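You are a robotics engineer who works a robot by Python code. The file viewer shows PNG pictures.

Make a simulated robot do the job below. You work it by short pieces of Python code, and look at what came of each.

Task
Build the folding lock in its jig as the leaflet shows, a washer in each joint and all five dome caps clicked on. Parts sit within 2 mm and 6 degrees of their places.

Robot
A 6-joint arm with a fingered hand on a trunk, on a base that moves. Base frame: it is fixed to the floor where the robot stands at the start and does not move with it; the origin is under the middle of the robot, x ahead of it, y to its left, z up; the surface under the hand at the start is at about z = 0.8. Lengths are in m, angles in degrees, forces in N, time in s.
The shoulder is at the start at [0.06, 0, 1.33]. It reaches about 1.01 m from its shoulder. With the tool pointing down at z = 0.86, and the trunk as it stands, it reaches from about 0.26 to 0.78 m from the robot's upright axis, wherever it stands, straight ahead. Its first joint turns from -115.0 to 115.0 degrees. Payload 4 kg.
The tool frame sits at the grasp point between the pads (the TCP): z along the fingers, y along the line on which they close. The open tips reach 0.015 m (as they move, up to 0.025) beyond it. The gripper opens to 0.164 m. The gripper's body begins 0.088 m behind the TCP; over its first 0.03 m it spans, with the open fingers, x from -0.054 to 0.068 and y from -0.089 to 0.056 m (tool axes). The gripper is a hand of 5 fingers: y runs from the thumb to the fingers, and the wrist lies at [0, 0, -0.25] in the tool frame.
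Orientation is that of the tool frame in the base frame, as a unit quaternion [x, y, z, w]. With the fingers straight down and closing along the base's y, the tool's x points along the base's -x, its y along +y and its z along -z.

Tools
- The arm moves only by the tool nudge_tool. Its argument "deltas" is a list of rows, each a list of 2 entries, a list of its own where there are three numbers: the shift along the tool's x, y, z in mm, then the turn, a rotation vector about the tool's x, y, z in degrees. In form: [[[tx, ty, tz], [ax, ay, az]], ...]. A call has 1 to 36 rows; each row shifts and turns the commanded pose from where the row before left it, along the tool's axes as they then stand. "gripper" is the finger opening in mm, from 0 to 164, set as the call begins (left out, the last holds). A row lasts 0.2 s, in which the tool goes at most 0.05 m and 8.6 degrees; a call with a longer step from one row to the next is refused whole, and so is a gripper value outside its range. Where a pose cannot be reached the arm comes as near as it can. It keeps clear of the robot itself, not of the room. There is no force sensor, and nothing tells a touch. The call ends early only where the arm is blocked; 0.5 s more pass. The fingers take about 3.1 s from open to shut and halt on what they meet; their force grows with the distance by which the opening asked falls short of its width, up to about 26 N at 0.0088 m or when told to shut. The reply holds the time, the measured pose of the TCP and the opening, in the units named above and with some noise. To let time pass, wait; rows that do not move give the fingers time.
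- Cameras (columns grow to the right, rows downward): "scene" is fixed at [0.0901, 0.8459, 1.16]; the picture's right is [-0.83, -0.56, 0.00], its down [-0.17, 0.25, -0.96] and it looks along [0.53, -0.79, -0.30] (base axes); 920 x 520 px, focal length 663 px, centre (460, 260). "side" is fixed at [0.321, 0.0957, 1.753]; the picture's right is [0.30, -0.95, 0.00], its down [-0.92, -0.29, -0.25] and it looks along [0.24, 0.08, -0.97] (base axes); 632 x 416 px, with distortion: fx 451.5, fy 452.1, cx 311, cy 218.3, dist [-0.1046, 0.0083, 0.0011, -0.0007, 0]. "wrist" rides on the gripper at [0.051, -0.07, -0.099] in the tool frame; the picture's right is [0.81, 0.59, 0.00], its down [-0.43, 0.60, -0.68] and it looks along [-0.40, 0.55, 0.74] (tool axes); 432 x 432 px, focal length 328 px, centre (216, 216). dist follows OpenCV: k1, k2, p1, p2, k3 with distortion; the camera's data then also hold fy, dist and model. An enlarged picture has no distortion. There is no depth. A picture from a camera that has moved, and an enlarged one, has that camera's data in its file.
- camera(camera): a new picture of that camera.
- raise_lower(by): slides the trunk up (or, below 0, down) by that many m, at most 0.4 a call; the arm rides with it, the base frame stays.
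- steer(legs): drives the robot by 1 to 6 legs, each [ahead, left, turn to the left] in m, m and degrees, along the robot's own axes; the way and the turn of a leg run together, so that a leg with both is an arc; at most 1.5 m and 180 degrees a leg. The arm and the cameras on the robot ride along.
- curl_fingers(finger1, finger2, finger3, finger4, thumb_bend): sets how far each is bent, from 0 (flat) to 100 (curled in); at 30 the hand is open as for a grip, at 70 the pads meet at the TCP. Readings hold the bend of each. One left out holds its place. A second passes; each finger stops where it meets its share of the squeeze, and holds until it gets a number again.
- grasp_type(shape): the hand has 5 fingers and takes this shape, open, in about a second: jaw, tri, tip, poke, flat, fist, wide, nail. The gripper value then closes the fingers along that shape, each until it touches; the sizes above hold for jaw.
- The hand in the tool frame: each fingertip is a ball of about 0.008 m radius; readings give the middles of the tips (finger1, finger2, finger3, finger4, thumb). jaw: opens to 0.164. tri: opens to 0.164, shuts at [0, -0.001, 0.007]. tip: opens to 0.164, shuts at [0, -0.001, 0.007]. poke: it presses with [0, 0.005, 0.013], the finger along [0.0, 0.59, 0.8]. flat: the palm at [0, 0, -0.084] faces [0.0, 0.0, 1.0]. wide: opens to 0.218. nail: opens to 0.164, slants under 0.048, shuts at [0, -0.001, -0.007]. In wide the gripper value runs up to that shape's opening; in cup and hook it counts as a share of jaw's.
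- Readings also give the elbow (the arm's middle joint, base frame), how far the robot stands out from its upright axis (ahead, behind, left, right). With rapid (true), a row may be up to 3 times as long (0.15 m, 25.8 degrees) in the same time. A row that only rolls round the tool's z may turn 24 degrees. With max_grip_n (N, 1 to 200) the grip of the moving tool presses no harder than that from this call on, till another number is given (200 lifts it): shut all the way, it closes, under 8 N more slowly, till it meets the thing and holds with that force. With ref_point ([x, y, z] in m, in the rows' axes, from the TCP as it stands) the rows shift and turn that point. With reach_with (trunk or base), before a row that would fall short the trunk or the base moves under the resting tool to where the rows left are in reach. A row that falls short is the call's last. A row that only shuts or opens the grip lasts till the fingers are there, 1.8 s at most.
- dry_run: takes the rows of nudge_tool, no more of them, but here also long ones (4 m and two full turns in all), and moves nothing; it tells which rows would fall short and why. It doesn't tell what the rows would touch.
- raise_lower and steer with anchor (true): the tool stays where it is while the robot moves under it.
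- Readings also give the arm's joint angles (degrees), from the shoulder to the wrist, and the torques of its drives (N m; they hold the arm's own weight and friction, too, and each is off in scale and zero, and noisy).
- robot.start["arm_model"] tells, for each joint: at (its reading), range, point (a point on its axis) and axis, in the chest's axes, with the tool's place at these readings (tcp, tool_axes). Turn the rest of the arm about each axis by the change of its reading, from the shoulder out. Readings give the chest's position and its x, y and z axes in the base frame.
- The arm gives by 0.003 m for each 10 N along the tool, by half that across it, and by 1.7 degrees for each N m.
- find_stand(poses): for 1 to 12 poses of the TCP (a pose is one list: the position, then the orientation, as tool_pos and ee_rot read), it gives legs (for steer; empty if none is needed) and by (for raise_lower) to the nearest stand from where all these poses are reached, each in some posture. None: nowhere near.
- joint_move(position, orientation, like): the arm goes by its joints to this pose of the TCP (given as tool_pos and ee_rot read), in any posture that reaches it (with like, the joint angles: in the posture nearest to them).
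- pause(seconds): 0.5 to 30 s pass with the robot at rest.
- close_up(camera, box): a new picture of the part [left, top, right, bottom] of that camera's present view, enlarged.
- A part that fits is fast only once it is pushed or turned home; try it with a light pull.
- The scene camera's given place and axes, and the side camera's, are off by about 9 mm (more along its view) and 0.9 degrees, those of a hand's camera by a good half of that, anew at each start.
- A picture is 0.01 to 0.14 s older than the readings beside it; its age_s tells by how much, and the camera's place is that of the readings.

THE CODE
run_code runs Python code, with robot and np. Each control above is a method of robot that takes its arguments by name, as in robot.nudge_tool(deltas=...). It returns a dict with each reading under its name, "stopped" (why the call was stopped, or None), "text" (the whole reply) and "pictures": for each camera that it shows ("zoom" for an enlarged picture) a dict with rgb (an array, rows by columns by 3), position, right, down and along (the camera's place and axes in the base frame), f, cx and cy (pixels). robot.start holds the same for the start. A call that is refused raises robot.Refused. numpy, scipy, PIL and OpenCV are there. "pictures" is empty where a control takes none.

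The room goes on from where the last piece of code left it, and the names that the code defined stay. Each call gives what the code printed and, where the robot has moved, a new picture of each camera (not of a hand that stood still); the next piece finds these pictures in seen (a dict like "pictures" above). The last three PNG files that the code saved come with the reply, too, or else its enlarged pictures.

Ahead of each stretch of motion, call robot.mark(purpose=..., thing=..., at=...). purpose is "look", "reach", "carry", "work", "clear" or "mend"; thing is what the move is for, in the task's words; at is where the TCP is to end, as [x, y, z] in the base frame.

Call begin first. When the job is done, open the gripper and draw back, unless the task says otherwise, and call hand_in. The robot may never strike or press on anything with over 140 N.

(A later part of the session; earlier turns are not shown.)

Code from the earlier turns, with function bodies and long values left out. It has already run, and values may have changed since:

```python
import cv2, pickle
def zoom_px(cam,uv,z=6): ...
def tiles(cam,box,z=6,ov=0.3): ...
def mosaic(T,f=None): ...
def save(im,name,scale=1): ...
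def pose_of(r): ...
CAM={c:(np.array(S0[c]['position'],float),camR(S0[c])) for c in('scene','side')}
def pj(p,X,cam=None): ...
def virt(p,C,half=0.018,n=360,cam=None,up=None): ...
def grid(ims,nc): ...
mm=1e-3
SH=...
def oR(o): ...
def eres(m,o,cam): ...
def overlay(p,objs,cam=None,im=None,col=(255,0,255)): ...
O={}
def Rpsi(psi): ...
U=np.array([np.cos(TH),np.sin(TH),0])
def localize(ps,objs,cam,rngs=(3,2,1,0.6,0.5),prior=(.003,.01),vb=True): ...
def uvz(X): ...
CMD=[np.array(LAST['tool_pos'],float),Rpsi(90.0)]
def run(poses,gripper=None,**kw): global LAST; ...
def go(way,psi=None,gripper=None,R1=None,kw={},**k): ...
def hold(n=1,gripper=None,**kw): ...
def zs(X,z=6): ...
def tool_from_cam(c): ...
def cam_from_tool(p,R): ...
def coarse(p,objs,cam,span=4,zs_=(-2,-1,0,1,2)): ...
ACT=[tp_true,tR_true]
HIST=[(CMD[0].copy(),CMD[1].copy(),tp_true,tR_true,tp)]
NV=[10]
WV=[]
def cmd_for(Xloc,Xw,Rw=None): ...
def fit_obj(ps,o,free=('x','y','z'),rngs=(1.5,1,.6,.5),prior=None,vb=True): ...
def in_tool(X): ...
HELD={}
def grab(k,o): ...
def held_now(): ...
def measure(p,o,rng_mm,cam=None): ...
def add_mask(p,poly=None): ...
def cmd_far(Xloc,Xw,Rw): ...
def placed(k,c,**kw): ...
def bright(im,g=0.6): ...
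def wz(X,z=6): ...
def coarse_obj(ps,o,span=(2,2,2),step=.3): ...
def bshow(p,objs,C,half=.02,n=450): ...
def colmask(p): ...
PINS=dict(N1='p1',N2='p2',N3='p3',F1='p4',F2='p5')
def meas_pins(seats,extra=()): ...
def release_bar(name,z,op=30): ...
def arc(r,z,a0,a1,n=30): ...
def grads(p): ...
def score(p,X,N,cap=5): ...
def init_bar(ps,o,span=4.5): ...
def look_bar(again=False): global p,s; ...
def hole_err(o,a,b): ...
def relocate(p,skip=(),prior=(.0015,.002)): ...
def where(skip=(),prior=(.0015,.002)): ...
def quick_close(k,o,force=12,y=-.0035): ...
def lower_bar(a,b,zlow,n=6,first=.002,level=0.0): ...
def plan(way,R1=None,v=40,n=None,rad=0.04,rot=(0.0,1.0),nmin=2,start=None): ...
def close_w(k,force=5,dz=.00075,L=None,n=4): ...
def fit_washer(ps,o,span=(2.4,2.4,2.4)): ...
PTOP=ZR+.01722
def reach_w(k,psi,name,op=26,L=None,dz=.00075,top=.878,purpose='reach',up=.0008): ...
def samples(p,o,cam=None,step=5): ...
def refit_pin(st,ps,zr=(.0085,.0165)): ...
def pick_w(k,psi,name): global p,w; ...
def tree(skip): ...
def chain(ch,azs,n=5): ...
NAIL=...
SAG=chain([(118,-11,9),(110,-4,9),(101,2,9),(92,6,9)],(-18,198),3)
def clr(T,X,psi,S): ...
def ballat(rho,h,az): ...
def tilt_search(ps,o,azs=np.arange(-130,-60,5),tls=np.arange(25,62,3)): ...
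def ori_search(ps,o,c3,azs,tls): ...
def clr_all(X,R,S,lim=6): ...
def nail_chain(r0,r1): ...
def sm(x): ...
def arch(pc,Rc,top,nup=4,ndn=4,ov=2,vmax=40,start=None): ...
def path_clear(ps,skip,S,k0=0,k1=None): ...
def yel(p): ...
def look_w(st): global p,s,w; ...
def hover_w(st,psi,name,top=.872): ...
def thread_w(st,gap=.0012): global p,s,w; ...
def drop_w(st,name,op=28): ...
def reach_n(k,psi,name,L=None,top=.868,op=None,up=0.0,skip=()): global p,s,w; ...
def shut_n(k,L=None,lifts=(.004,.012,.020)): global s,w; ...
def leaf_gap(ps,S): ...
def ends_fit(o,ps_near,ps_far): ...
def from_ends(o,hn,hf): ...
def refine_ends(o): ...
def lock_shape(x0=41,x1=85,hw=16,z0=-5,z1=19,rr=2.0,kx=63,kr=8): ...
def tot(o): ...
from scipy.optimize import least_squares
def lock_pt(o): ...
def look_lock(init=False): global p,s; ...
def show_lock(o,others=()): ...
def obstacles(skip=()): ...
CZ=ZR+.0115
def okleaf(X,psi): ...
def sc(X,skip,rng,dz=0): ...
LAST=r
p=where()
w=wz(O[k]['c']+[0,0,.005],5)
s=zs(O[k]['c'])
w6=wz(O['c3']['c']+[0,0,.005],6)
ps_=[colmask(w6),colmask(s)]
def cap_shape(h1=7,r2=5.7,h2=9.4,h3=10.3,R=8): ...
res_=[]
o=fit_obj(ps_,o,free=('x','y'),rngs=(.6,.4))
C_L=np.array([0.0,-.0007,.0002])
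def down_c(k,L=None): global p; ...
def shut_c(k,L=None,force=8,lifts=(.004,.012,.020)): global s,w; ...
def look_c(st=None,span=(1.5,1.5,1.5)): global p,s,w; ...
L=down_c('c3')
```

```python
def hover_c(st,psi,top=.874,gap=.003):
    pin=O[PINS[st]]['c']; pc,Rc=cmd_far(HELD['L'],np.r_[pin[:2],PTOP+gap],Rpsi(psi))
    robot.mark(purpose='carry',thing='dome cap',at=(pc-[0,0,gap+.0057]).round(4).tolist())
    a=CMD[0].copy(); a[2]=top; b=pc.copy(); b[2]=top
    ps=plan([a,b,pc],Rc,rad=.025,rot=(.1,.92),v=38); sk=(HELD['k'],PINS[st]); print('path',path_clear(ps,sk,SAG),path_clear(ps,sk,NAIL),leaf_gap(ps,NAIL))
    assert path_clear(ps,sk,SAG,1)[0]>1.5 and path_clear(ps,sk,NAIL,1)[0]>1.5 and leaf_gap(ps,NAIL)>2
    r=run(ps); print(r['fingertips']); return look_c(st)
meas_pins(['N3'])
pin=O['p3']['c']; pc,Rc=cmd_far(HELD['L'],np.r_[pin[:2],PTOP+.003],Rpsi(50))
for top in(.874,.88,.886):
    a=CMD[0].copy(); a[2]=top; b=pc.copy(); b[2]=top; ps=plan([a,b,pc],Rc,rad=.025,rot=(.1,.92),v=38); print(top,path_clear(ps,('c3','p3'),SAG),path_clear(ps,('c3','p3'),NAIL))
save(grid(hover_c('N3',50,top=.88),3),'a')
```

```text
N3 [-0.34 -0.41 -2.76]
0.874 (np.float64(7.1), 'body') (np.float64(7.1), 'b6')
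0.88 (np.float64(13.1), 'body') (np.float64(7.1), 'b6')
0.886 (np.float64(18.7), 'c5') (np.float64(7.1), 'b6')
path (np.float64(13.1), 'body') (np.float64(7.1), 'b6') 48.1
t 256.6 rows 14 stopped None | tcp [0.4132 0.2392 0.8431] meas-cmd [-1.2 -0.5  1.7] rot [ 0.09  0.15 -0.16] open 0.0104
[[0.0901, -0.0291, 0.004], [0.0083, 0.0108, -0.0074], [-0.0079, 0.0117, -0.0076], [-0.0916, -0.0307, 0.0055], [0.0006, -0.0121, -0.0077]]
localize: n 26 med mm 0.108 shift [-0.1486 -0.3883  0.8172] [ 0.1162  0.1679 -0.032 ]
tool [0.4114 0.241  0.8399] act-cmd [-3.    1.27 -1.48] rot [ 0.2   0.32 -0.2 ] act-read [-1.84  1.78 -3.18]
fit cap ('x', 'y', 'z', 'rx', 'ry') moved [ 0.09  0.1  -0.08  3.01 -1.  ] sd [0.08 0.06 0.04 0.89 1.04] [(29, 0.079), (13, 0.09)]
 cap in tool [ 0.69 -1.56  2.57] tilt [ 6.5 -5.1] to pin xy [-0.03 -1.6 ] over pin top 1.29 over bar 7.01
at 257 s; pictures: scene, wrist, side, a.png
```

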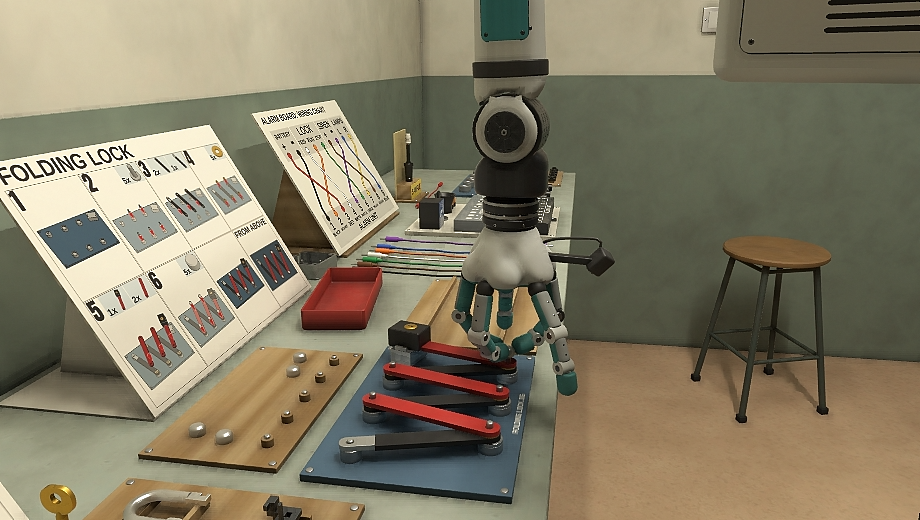

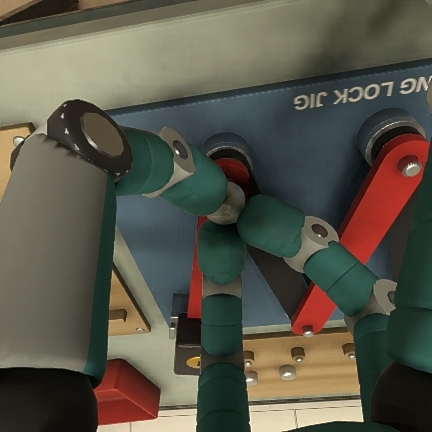

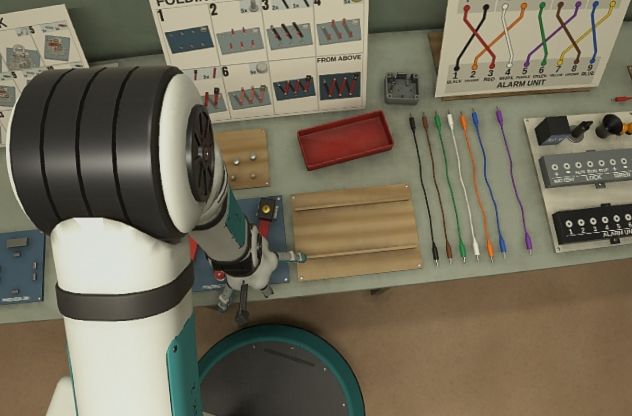

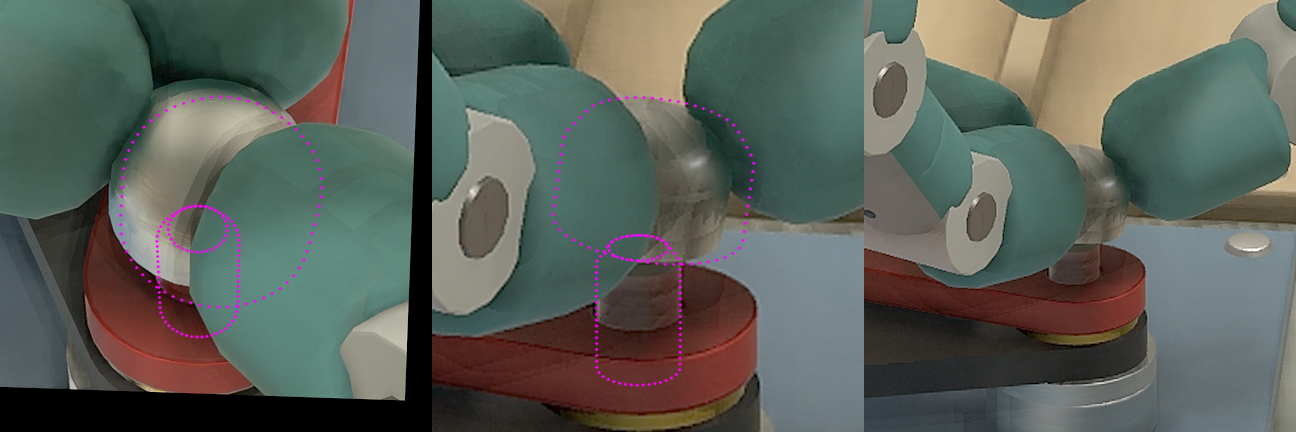

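```python
C=ACT[0]+ACT[1]@np.array([.0007,0,-.003]); w=wz(C,6); s=zs(C)
vw=virt(w,C,.014,700); vs=virt(s,C,.014,700)
def ticks(im,st=50):
    im=im.copy()
    for i in range(0,im.shape[1],st):
        cv2.line(im,(i,0),(i,8),(255,255,0),1); cv2.line(im,(0,i),(8,i),(255,255,0),1)
        if i%100==0: cv2.putText(im,str(i),(i+2,20),0,.4,(255,255,0),1); cv2.putText(im,str(i),(10,i+4),0,.4,(255,255,0),1)
    return im
save(grid([ticks(bright(vw)),ticks(bright(vs,.5))],2),'a')
```

```text
at 257 s; pictures: a.png
```

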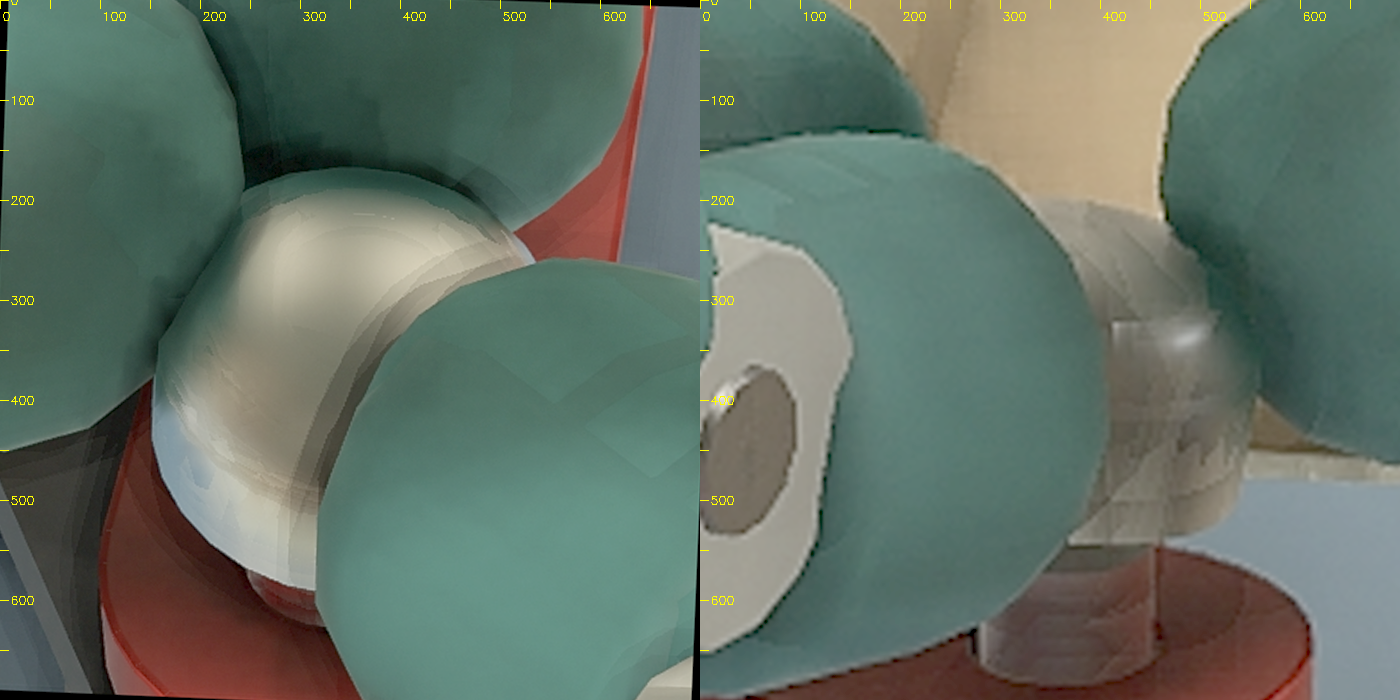

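```python
from scipy.spatial import ConvexHull
def hull_dist(P2,pts):
    H=ConvexHull(P2); return (np.asarray(pts,float)@H.equations[:,:2].T+H.equations[:,2]).max(1)
def fit_pts(o,views,prior=(.003,.15)):
    Ls=SH[o['t']][0][1]
    def mk(x): return dict(o,c=o['c']+x[:3]*mm,rx=np.radians(x[3]),ry=np.radians(x[4]))
    def res(x):
        q=mk(x); X=Ls@oR(q).T+q['c']
        return np.concatenate([hull_dist(pj(v,X,v['camv']),pts)/(v['f']/np.linalg.norm(o['c']-v['camv'][0])*mm)/.08 for v,pts in views]+[x[:3]*mm/prior[0],np.radians(x[3:])/prior[1]])
    r_=least_squares(res,np.zeros(5),loss='soft_l1',diff_step=1e-3,x_scale=1); print('rms mm',round(float(np.sqrt(np.mean(res(r_.x)[:-5]**2))*.08),3),'sd',np.sqrt(np.diag(np.linalg.inv(r_.jac.T@r_.jac))).round(2)); return mk(r_.x)
o0=dict(O['c3'],c=ACT[0]+ACT[1]@np.array([.001,0,.001]),rx=0,ry=0)
o=fit_pts(o0,[(vw,[(245,188),(275,175),(310,168),(350,168),(400,175),(450,192),(490,218),(515,237),(535,262),(160,350),(152,400),(155,450),(175,500),(205,538),(245,567),(285,583),(315,590)]),(vs,[(335,199),(370,199),(420,210),(465,225),(556,400),(548,450),(540,495),(525,522),(490,538),(440,545),(380,545)])])
o2=fit_obj([colmask(w),colmask(s)],o,free=('x','y','z','rx','ry'),rngs=(.4,.3),prior=dict(x=.0005,y=.0005,z=.0005,rx=.03,ry=.03))
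for q in(o,o2): print(in_tool(q['c'])*1e3,np.degrees([q['rx'],q['ry']]),(q['c']-O['p3']['c'])*1e3,(q['c'][2]-PTOP)*1e3)
save(grid([overlay(v,[o,O['p3']],cam=v['camv'],im=bright(v)) for v in(vw,vs)],2),'a')
```

```text
rms mm 0.091 sd [0.06 0.06 0.06 0.85 0.87]
fit cap ('x', 'y', 'z', 'rx', 'ry') moved [-0.09 -0.01  0.   -0.72  0.84] sd [0.05 0.05 0.05 0.74 0.76] [(20, 0.019), (20, 0.048)]
[0.6218 0.4596 1.9903] [ 8.2329 -7.7689] [ 1.3332 -0.106  21.8664] 1.8663845560934478
[0.6819 0.3896 1.9858] [ 7.5172 -6.9308] [ 1.2421 -0.1208 21.871 ] 1.8710496759580808
at 257 s; pictures: a.png
```

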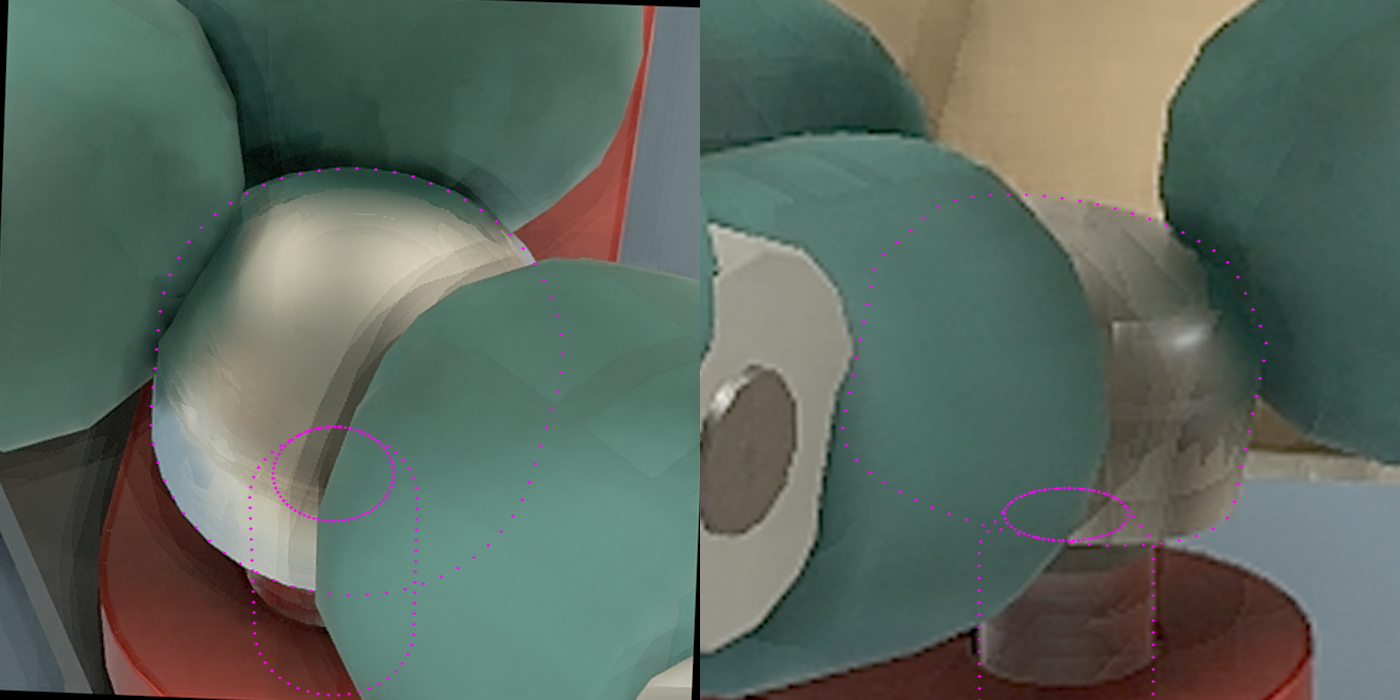

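```python
grab('c3',o2); pin=O['p3']['c']; top_L=HELD['L']+HELD['R']@np.array([0,0,.006])
p1,_=cmd_for(HELD['L'],np.r_[pin[:2],PTOP+.0012]); p2,_=cmd_for(HELD['L'],np.r_[pin[:2],PTOP-.002]); p3,_=cmd_for(top_L,np.r_[pin[:2],CZ+.006-.0003]); R_=CMD[1].copy()
p1[:2]=CMD[0][:2]+(p1-CMD[0])[:2]*.85; p2[:2]=p1[:2]
tq0=np.array(LAST['joint torques'])
r=run([(p1,R_),((p1+p2)/2,R_),(p2,R_),((p2+p3)/2,R_),(p3,R_)]); print(r['fingertips'],np.array(r['joint torques'])-tq0)
def view_c(st,name='a',objs=None,keep=False):
    global p,s,w,vw,vs
    p=where()
    if not keep: del HIST[-1]
    pin=O[PINS[st]]['c']; C=np.r_[pin[:2],CZ+.003]; w=wz(C,5); s=zs(C); vw=virt(w,C,.016,640); vs=virt(s,C,.016,640)
    seat=dict(t='cap',c=np.r_[pin[:2],CZ]); print(' seat in tool',np.round(in_tool(seat['c'])*1e3,2))
    save(grid([ticks(overlay(v,objs or [seat],cam=v['camv'],im=bright(v,.5))) for v in(vw,vs)]+[bright(virt(s,C,.04,640))],3),name)
view_c('N3')
```

```text
t 258.1 rows 5 stopped None | tcp [0.4124 0.2402 0.8364] meas-cmd [-1.4 -0.4  2.8] rot [ 0.13  0.26 -0.16] open 0.0105
[[0.0901, -0.0291, 0.004], [0.0083, 0.0108, -0.0074], [-0.0079, 0.0117, -0.0076], [-0.0916, -0.0307, 0.0055], [0.0, -0.0122, -0.0081]] [ 0.09 -0.08  0.06 -0.73  0.02 -0.34  0.01]
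localize: n 24 med mm 0.113 shift [ 0.145  -0.2813 -0.2199] [0.1272 0.0576 0.0033]
tool [0.4111 0.242  0.8335] act-cmd [-2.74  1.41 -0.11] rot [ 0.25  0.32 -0.16] act-read [-1.31  1.82 -2.9 ]
 seat in tool [ 0.83 -0.95  3.15]
at 258 s; pictures: scene, wrist, side, a.png
```

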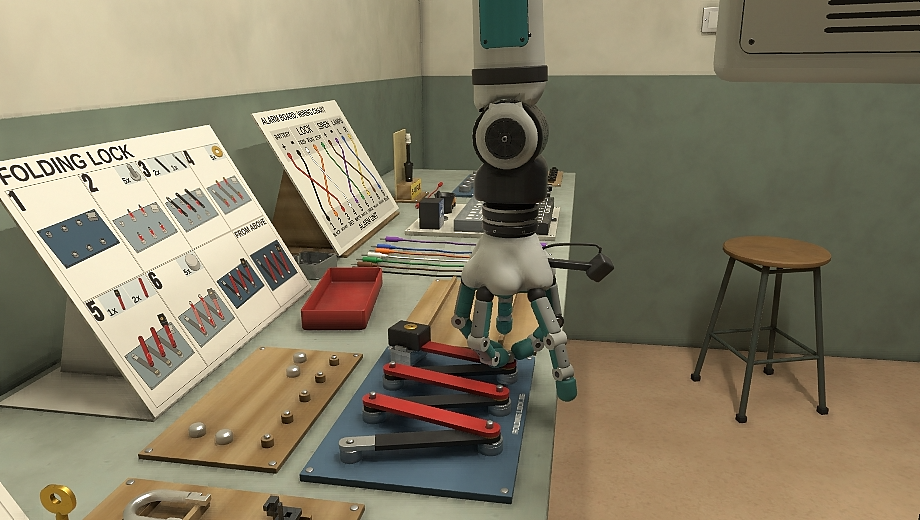

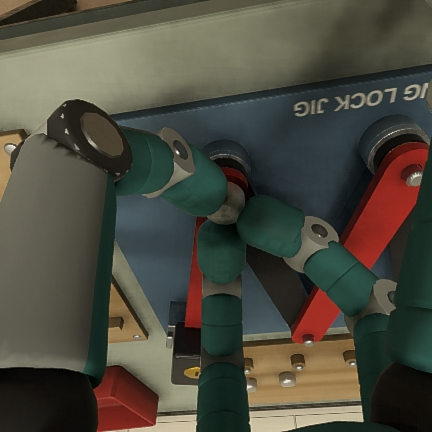

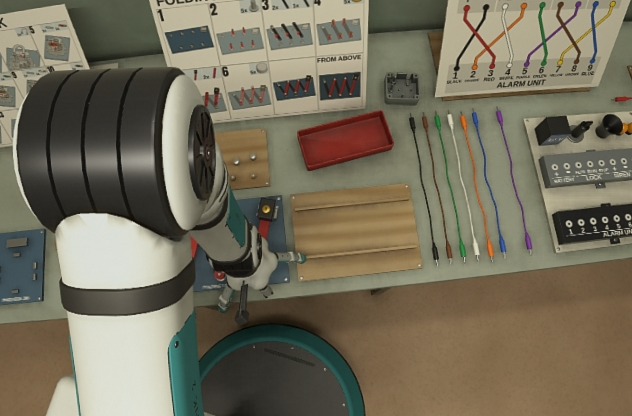

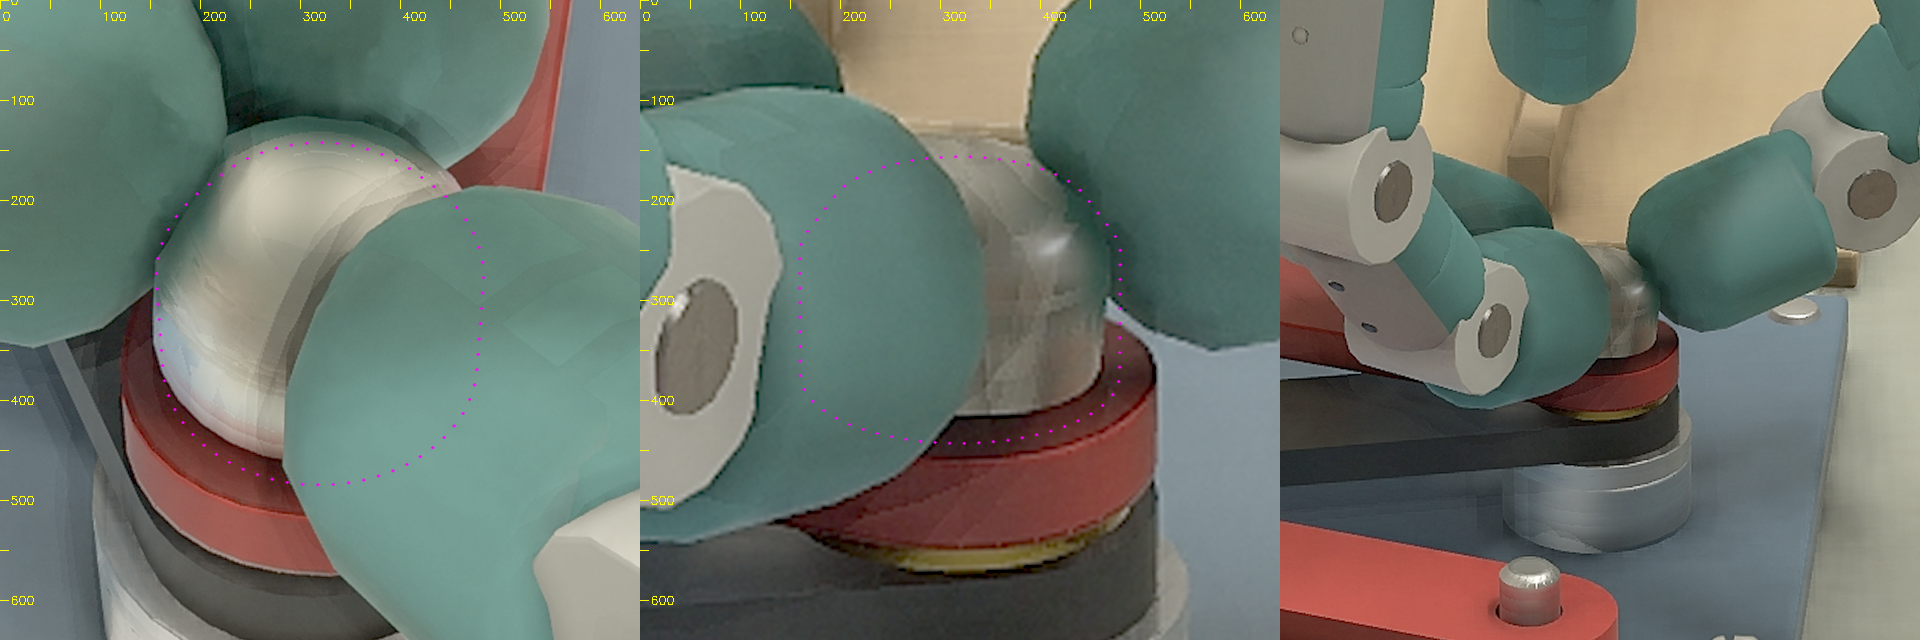

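```python
robot.mark(purpose='work',thing='dome cap',at=(CMD[0]-[0,0,.002]).round(4).tolist())
P0=CMD[0].copy(); tq0=np.array(LAST['joint torques'])
r=go([P0-U*.0003-[0,0,.005]],n=4,gripper=0,kw=dict(max_grip_n=20)); print(r['fingertips'],np.array(r['joint torques'])-tq0)
view_c('N3')
```

```text
t 259.0 rows 4 stopped None | tcp [0.4136 0.2407 0.8337] meas-cmd [0.  0.2 5.1] rot [ 0.13  0.26 -0.16] open 0.0106
[[0.0888, -0.0293, 0.0051], [0.0083, 0.0108, -0.0074], [-0.0088, 0.0111, -0.0075], [-0.0891, -0.0285, 0.0047], [0.0007, -0.0107, -0.0095]] [-0.6   4.28 -0.42  0.36 -0.08  0.01  0.07]
localize: n 21 med mm 0.147 shift [-0.1293  0.1363  1.1654] [-0.2634  0.0862  0.1237]
tool [0.4116 0.2418 0.8304] act-cmd [-1.91  1.32  1.84] rot [-0.14  0.35 -0.04] act-read [-1.95  1.11 -3.25]
 seat in tool [ 1.4  -1.13  0.1 ]
at 259 s; pictures: scene, wrist, side, a.png
```

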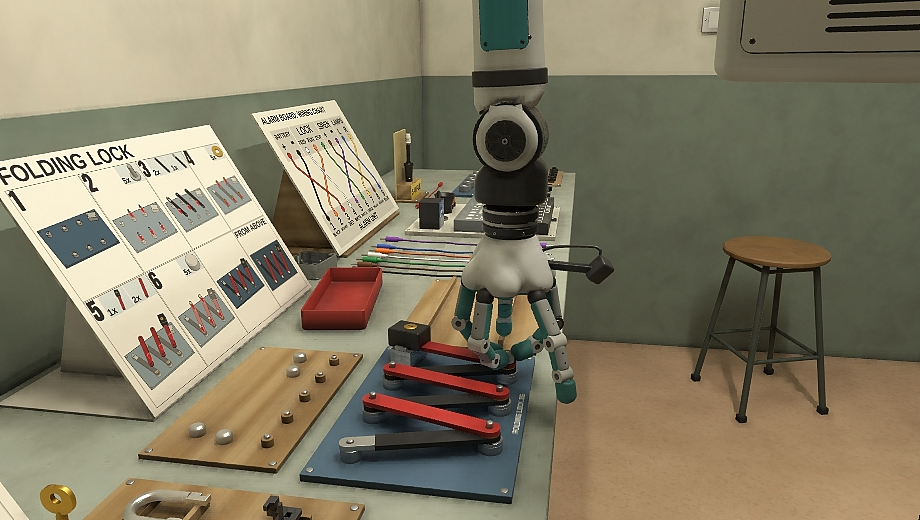

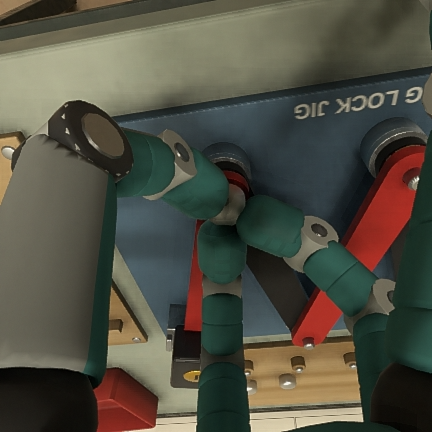

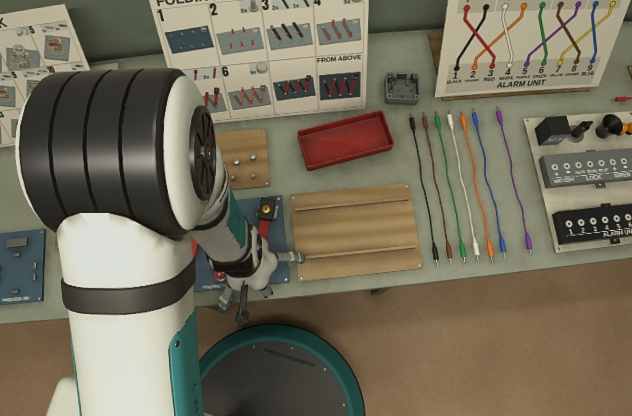

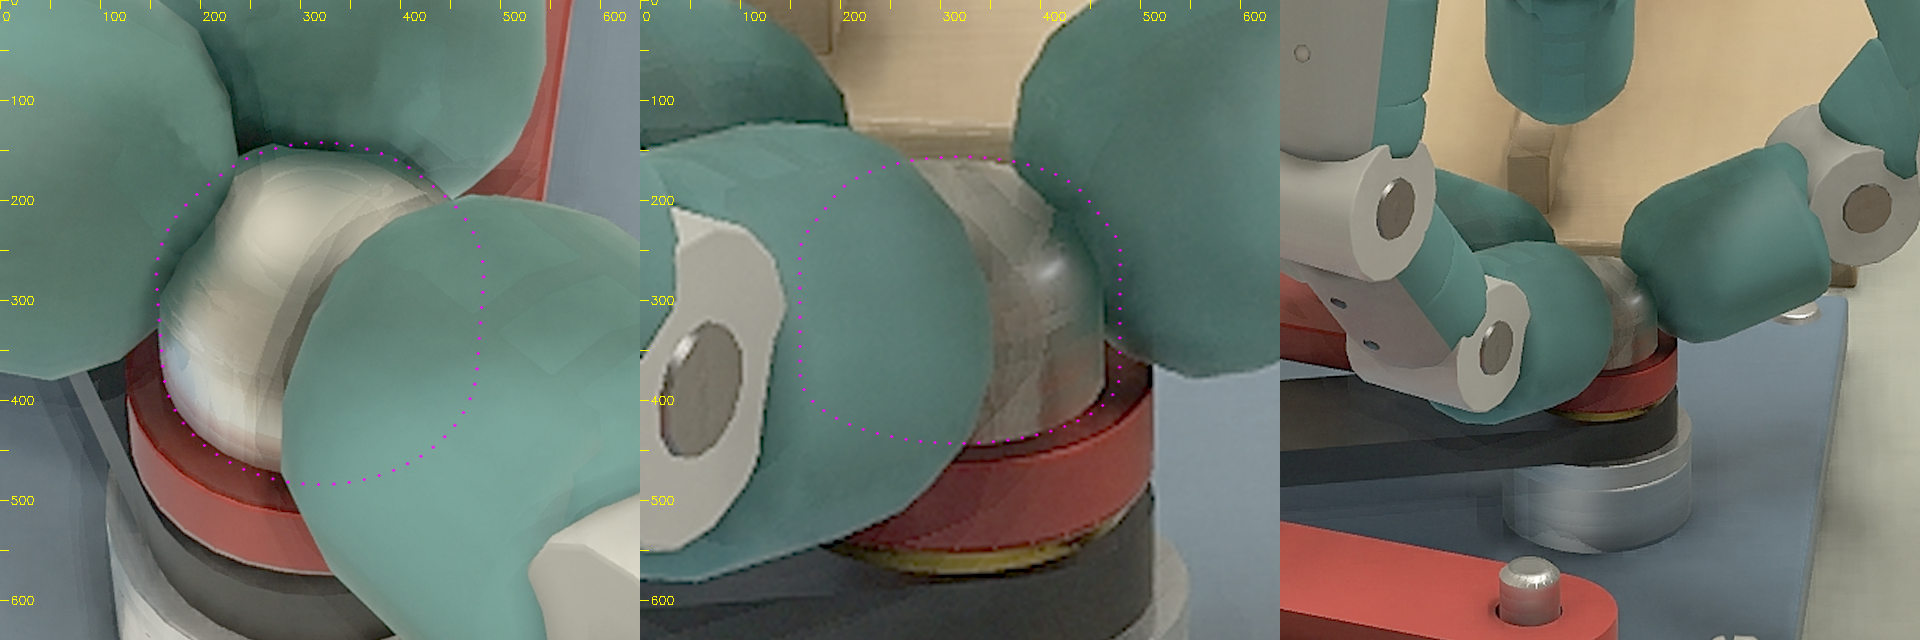

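```python
r=go([CMD[0]-[0,0,.005]],n=3); print(r['fingertips'],np.array(r['joint torques'])-tq0)
try: view_c('N3')
except AssertionError: print('bad fix')
```

```text
t 259.8 rows 3 stopped None | tcp [0.412  0.2415 0.8323] meas-cmd [-1.6  1.   8.7] rot [ 0.12 -0.1  -0.27] open 0.0126
[[0.0888, -0.0293, 0.0051], [0.0084, 0.0113, -0.0089], [-0.0088, 0.0111, -0.0075], [-0.0891, -0.0285, 0.0047], [-0.0008, -0.0118, -0.0094]] [-0.26  9.3   0.09  0.74  0.09  0.23 -0.03]
localize: n 18 med mm 0.109 shift [-0.5332  0.3998  0.2086] [-0.0326 -0.0841 -0.1263]
BAD FIX [0.4096 0.2429 0.8248] act-cmd [-3.91  2.44  1.23] rot [ 0.08 -0.19 -0.4 ] act-read [-2.35  1.43 -7.46]
bad fix
at 260 s; pictures: scene, wrist, side, 2040_zoom.png, 2041_zoom.png, 2042_zoom.png
```

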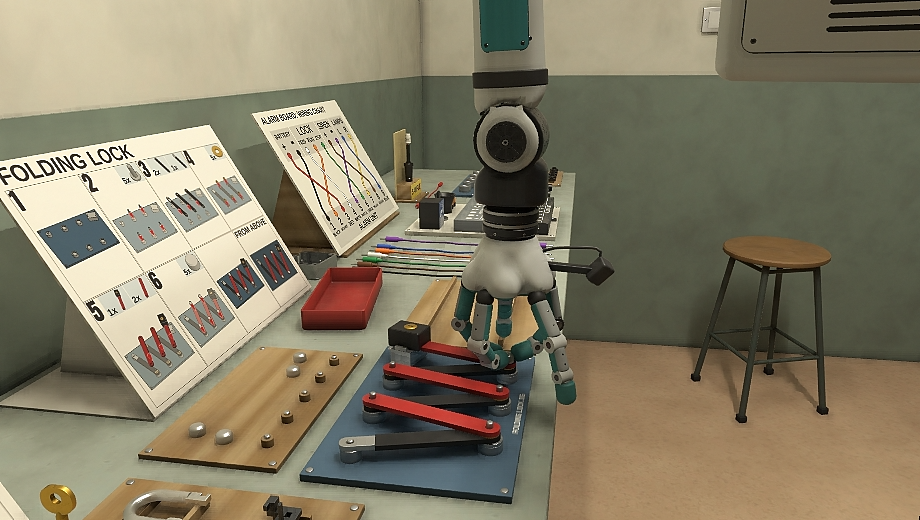

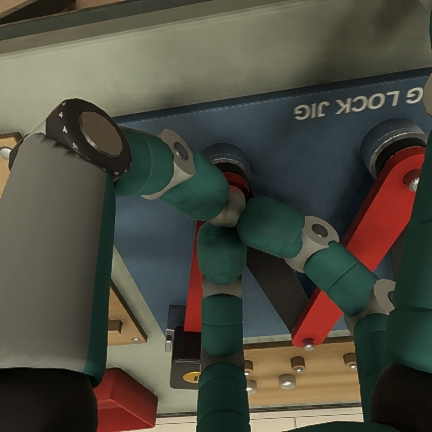

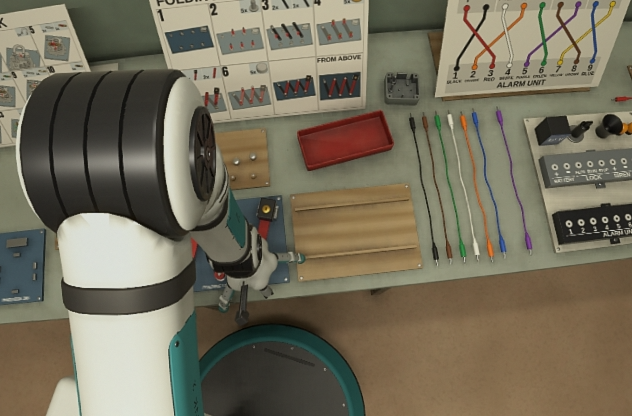

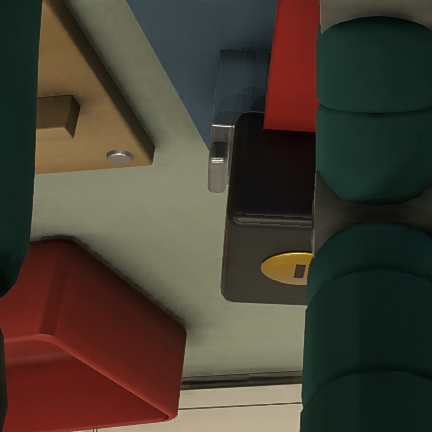

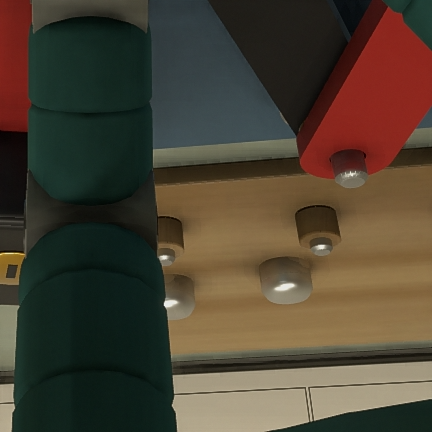

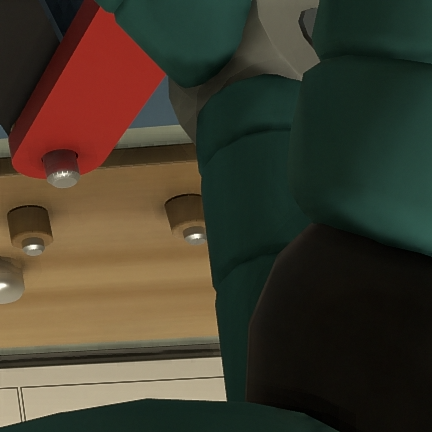

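```python
def where_r():
    p=mosaic(tiles('wrist',[0,0,432,432],z=3,ov=.15)); NV[0]+=1; p['cam']='v%d'%NV[0]; add_mask(p); WV[:]=[p]
    tp,tR=pose_of(LAST); objs=[o for k,o in O.items() if not o.get('held')]
    c=coarse(p,objs,cam_from_tool(tp+np.array([-1.9,2,-2.4])*mm,tR),span=2.4,zs_=(-1.5,-.75,0,.75,1.5))
    c=localize([p],objs,c,rngs=(1.2,1,.7,.5,.4),prior=(.0015,.002)); CAM[p['cam']]=c; ACT[0],ACT[1]=tool_from_cam(c)
    print('tool',ACT[0],'act-cmd',np.round((ACT[0]-CMD[0])*1e3,2),'act-read',np.round((ACT[0]-tp)*1e3,2)); return p
def view_c(st,name='a',objs=None):
    global p,s,w,vw,vs
    p=where_r()
    pin=O[PINS[st]]['c']; C=np.r_[pin[:2],CZ+.003]; w=wz(C,5); s=zs(C); vw=virt(w,C,.016,640); vs=virt(s,C,.016,640)
    seat=dict(t='cap',c=np.r_[pin[:2],CZ]); print(' seat in tool',np.round(in_tool(seat['c'])*1e3,2))
    save(grid([ticks(overlay(v,objs or [seat],cam=v['camv'],im=bright(v,.5))) for v in(vw,vs)]+[overlay(virt(s,C-[0,0,.008],.025,640),[O[st],O['b4'],O['b6']] if st=='N3' else [O[st]],cam=virt(s,C-[0,0,.008],.025,640)['camv'],im=bright(virt(s,C-[0,0,.008],.025,640)))],3),name)
view_c('N3','b')
r=go([np.r_[CMD[0][:2],P0[2]+.0018]],n=4); print(r['fingertips'],np.array(r['joint torques'])-tq0)
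view_c('N3','a')
```

```text
localize: n 23 med mm 0.112 shift [ 0.0813 -0.7198  0.6734] [0.1997 0.1929 0.1052]
tool [0.411  0.2425 0.8304] act-cmd [-2.56  1.99  6.77] act-read [-1.    0.98 -1.92]
 seat in tool [ 0.48 -1.23  0.02]
t 261.0 rows 4 stopped None | tcp [0.4125 0.2415 0.8362] meas-cmd [-1.1  1.   0.8] rot [ 0.05  0.04 -0.16] open 0.01
[[0.0888, -0.0293, 0.0051], [0.0079, 0.0109, -0.0077], [-0.0081, 0.0116, -0.0071], [-0.0876, -0.0287, 0.0051], [-0.0003, -0.0105, -0.0079]] [-1.18 -0.88 -0.18  0.85  0.15  0.16 -0.14]
localize: n 23 med mm 0.117 shift [-0.2364 -0.2022  1.0225] [ 0.1168  0.2238 -0.0387]
tool [0.4108 0.2426 0.833 ] act-cmd [-2.77  2.16 -2.36] act-read [-1.71  1.15 -3.15]
 seat in tool [ 0.2  -1.23  2.7 ]
at 261 s; pictures: scene, wrist, side, b.png, a.png
```

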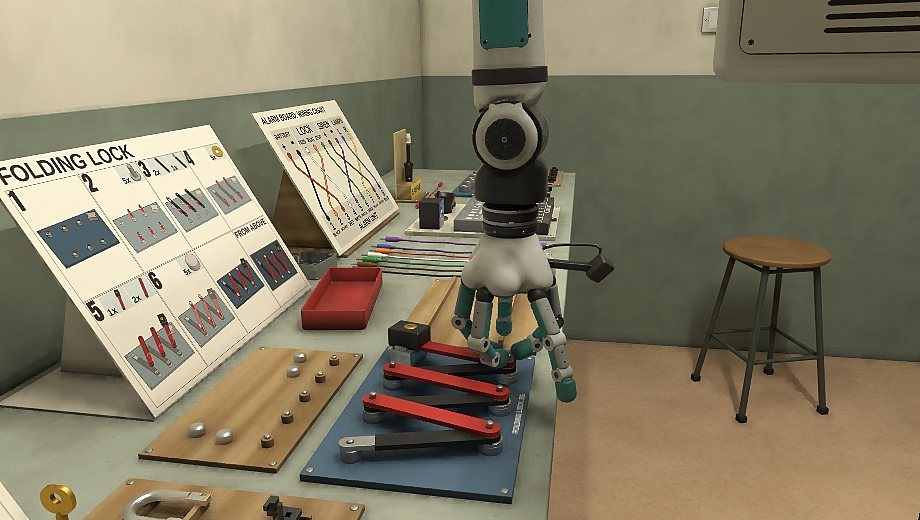

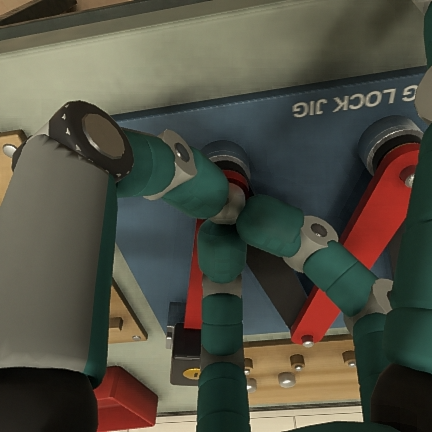

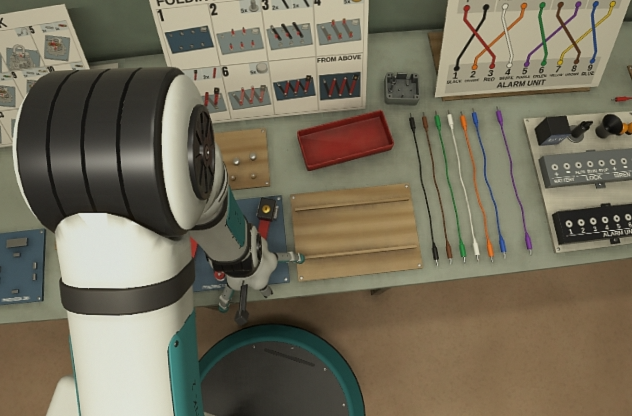

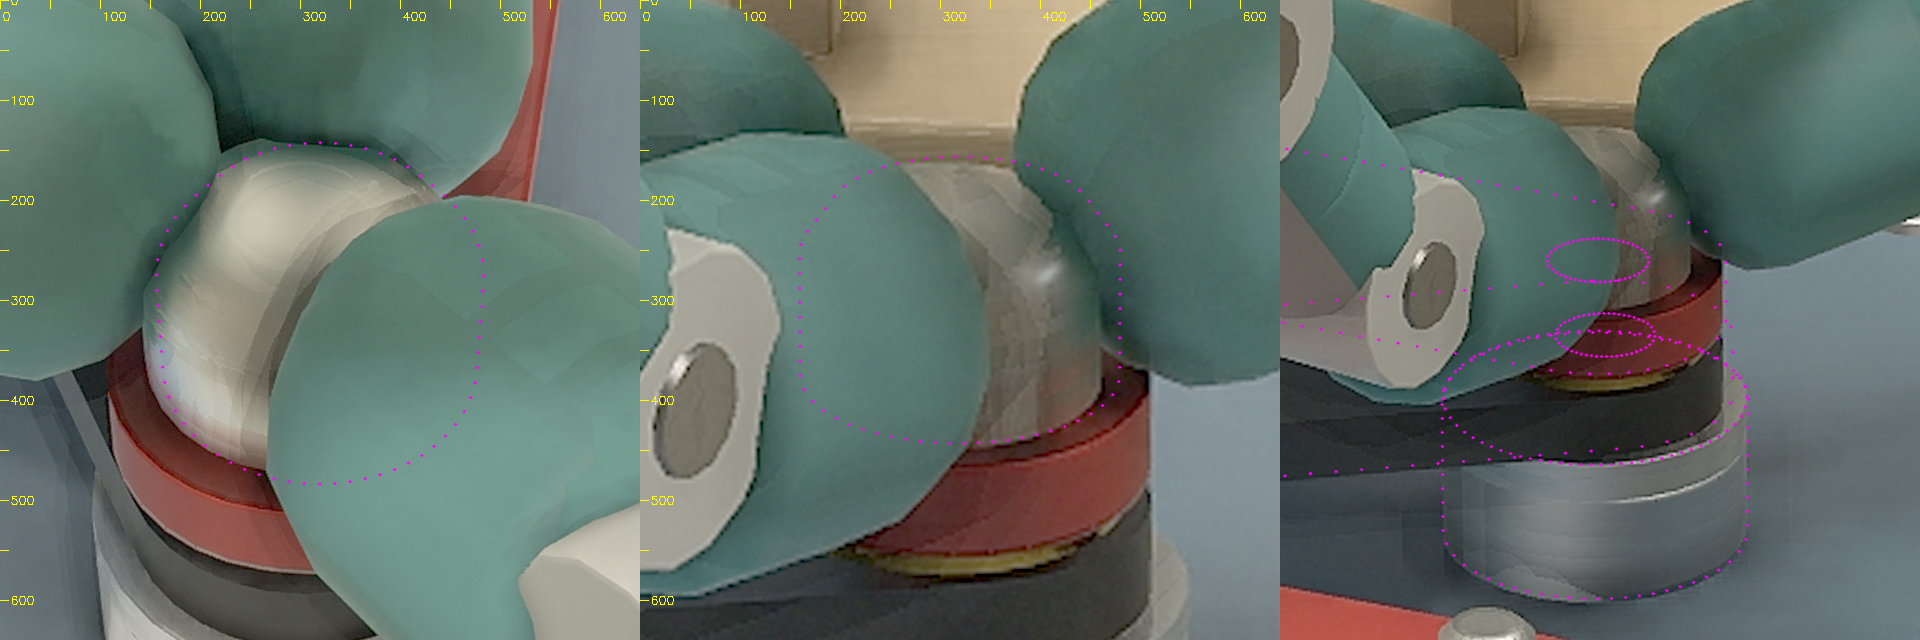

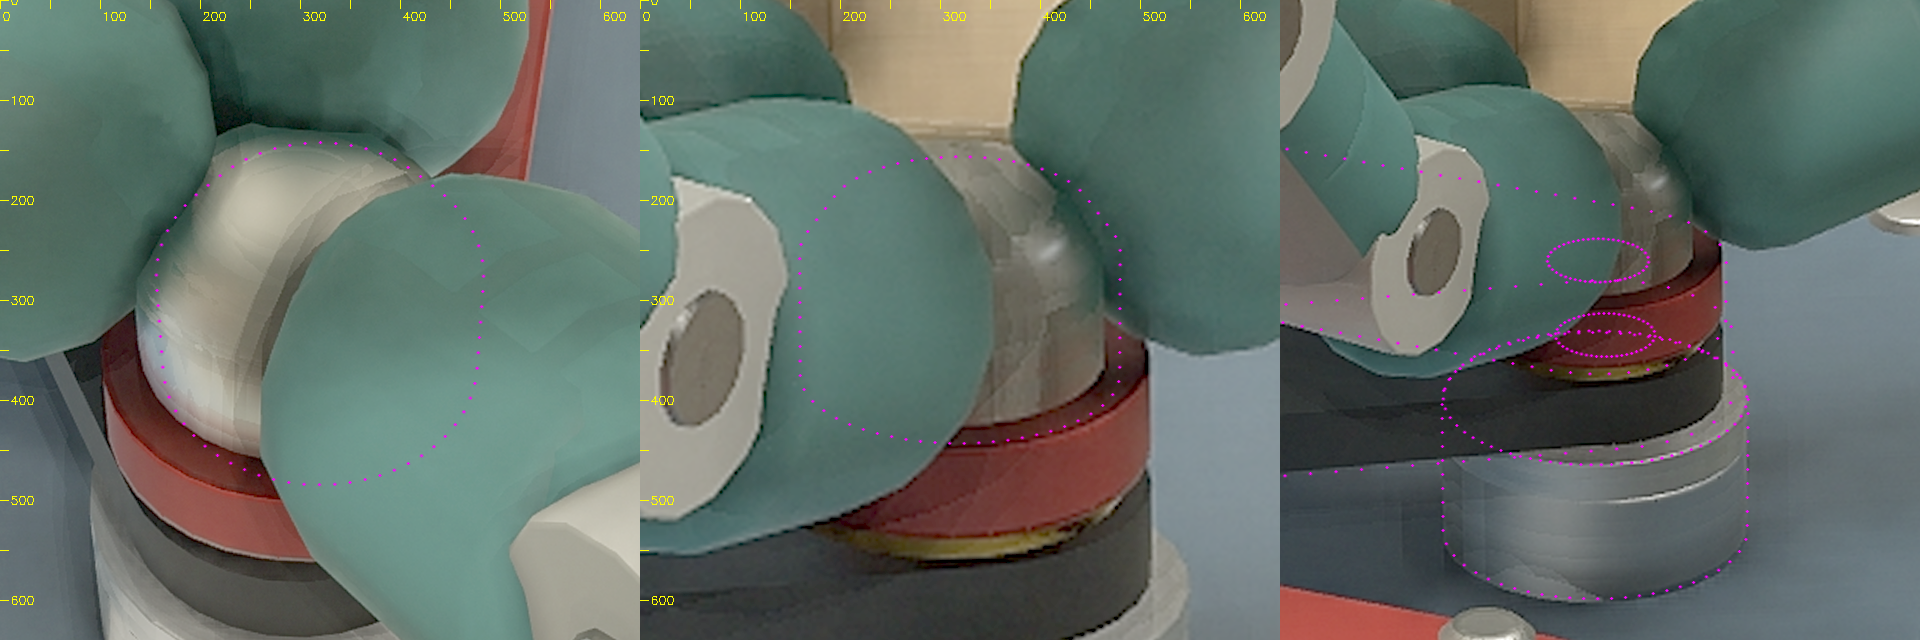

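```python
def let_go_c(st,down=.002,op=27):
    k=HELD['k']; robot.mark(purpose='clear',thing='dome cap',at=(CMD[0]-[0,0,down]).round(4).tolist())
    r=go([CMD[0]-[0,0,down]],n=1); r=hold(1,gripper=op); print(r['fingertips'])
    placed(k,np.r_[O[PINS[st]]['c'][:2],CZ]); O[PINS[st]]['held']=True
    p=where(skip=(k,)); w=wz(O[k]['c']+[0,0,.003],5); s=zs(O[k]['c'])
    o=fit_obj([colmask(w),colmask(s)],O[k],free=('x','y','z','rx','ry'),rngs=(1,.7,.5,.3),prior=dict(x=.001,y=.001,z=.001,rx=.05,ry=.05))
    print(' cap off ring',np.round(uvz(o['c']-O[st]['c'])[:2]*1e3,2),'over bar',round((o['c'][2]-CZ)*1e3,2),'tilt',np.degrees([o['rx'],o['ry']]).round(1)); O[k]['c']=o['c']
    return [bshow(q,[o,O[st]],o['c']-[0,0,.004],n=480,half=.022) for q in(w,s)]
save(grid(let_go_c('N3'),2),'a')
def good(d,lim=2): return {k:v for k,v in d.items() if min(v)>=lim}
print('c4',good(sc(O['c4']['c']-[0,0,.001],('c4',),range(-40,180,3))))
print('c5',good(sc(O['c5']['c']-[0,0,.001],('c5','c4'),range(-40,180,3))))
print('c1',good(sc(O['c1']['c']-[0,0,.001],('c1',),range(-40,180,3))))
print('c2',good(sc(O['c2']['c']-[0,0,.001],('c2','c1'),range(-40,180,3))))
for st,bs in(('N1',('b3',)),('N2',('b5',)),('F1',('b3',)),('F2',('b5',))):
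    print(st,good(sc(np.r_[O[st]['c'][:2],CZ],(PINS[st],)+bs,range(-140,186,3),dz=.001),1))
```

```text
t 261.4 rows 1 stopped None | tcp [0.412  0.2415 0.8349] meas-cmd [-1.6  1.   1.5] rot [ 0.05  0.04 -0.16] open 0.0101
t 262.9 rows 1 stopped None | tcp [0.412  0.2418 0.8346] meas-cmd [-1.6  1.3  1.2] rot [ 0.05  0.04 -0.16] open 0.0275
[[0.1104, -0.0361, -0.0096], [0.013, 0.018, -0.0079], [-0.0131, 0.0162, -0.0076], [-0.1101, -0.0364, -0.0082], [0.0003, -0.0223, -0.0077]]
localize: n 26 med mm 0.125 shift [ 0.0096 -0.4564  0.2907] [0.1602 0.1892 0.0018]
tool [0.4108 0.243  0.8314] act-cmd [-2.71  2.49 -2.03] rot [ 0.21  0.23 -0.16] act-read [-1.15  1.18 -3.22]
fit cap ('x', 'y', 'z', 'rx', 'ry') moved [ 0.24  1.04  0.3  -0.1  -0.41] sd [0.07 0.05 0.04 0.61 0.8 ] [(68, 0.067), (39, 0.056)]
 cap off ring [0.29 0.45] over bar 0.3 tilt [-0.1 -0.4]
c4 {35: (2, 2), 38: (4, 8), 41: (6, 12), 44: (7, 13), 47: (5, 14), 50: (3, 16), 53: (2, 17), 80: (2, 2), 179: (2, 16)}
c5 {-28: (4, 8), -25: (6, 9), -22: (6, 12), -19: (6, 16), -16: (7, 21), -13: (8, 26), -10: (9, 32), -7: (8, 37), -4: (6, 42), -1: (4, 40), 2: (2, 34), 68: (4, 8), 71: (4, 4), 74: (2, 2), 77: (2, 2), 80: (3, 4), 83: (7, 7), 86: (5, 6)}
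c1 {-40: (8, 11), -37: (7, 9), -34: (6, 5), 47: (2, 4), 50: (4, 8), 53: (5, 14), 56: (6, 20), 59: (7, 17), 62: (8, 12), 65: (7, 7), 68: (2, 3)}
c2 {-40: (14, 14), -37: (19, 19), -34: (14, 15), -31: (11, 11), -28: (9, 10), -25: (8, 8), -22: (8, 8), -19: (10, 10), -16: (12, 13), -13: (7, 10), -10: (2, 5), 44: (3, 14), 47: (4, 12), 50: (6, 11), 53: (8, 11), 56: (9, 13), 59: (8, 17), 62: (7, 22), 65: (7, 26), 68: (6, 29), 71: (7, 23), 74: (7, 18), 77: (8, 12), 80: (7, 8), 83: (4, 4), 122: (8, 8), 125: (10, 10), 128: (13, 13), 131: (12, 16), 134: (10, 15), 137: (8, 14), 140: (6, 14), 143: (4, 12), 146: (2, 7)}
N1 {-98: (4, 1), -95: (5, 5), -92: (5, 10), -89: (5, 12), -86: (5, 8), -83: (5, 3), -56: (5, 2), -53: (5, 7), -50: (5, 11), -47: (5, 16), -44: (5, 20), -41: (5, 25), -38: (5, 29), -35: (5, 33), -32: (5, 37), -29: (5, 41), -26: (5, 44), -23: (5, 48), -20: (5, 51), -17: (5, 54), -14: (5, 56), -11: (5, 52), -8: (5, 49), -5: (5, 45), -2: (5, 42), 1: (5, 38), 4: (5, 34), 7: (5, 31), 10: (5, 27), 13: (5, 23), 16: (5, 19), 19: (5, 15), 22: (5, 12), 25: (5, 9), 28: (5, 6), 31: (5, 3), 46: (5, 1), 118: (4, 1), 121: (5, 5), 124: (5, 10), 127: (5, 12), 130: (5, 8), 133: (5, 3), 160: (5, 2), 163: (5, 7), 166: (5, 11), 169: (5, 9), 172: (5, 6), 175: (5, 3)}
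N2 {-98: (3, 2), -95: (5, 6), -92: (5, 10), -89: (5, 13), -86: (5, 8), -83: (5, 4), 10: (5, 1), 13: (5, 3), 16: (5, 5), 19: (5, 6), 22: (5, 9), 25: (5, 8), 28: (5, 5), 31: (5, 1), 118: (3, 2), 121: (5, 6), 124: (5, 10), 127: (5, 13), 130: (5, 8), 133: (5, 4)}
F1 {-137: (5, 1), -134: (5, 2), -131: (5, 3), -128: (5, 4), -125: (5, 4), -122: (5, 4), -119: (5, 4), -116: (5, 3), -113: (5, 3), -110: (5, 2), -62: (3, 1), -59: (5, 5), -56: (5, 7), -53: (5, 4), -50: (5, 3), -47: (5, 3), 82: (3, 1), 85: (5, 5), 88: (5, 8), 91: (5, 7), 94: (5, 7), 97: (5, 3)}
F2 {-62: (2, 1), 82: (2, 2), 148: (5, 1), 151: (5, 2), 154: (5, 1), 163: (5, 2), 166: (5, 1)}
at 263 s; pictures: scene, wrist, side, a.png
```

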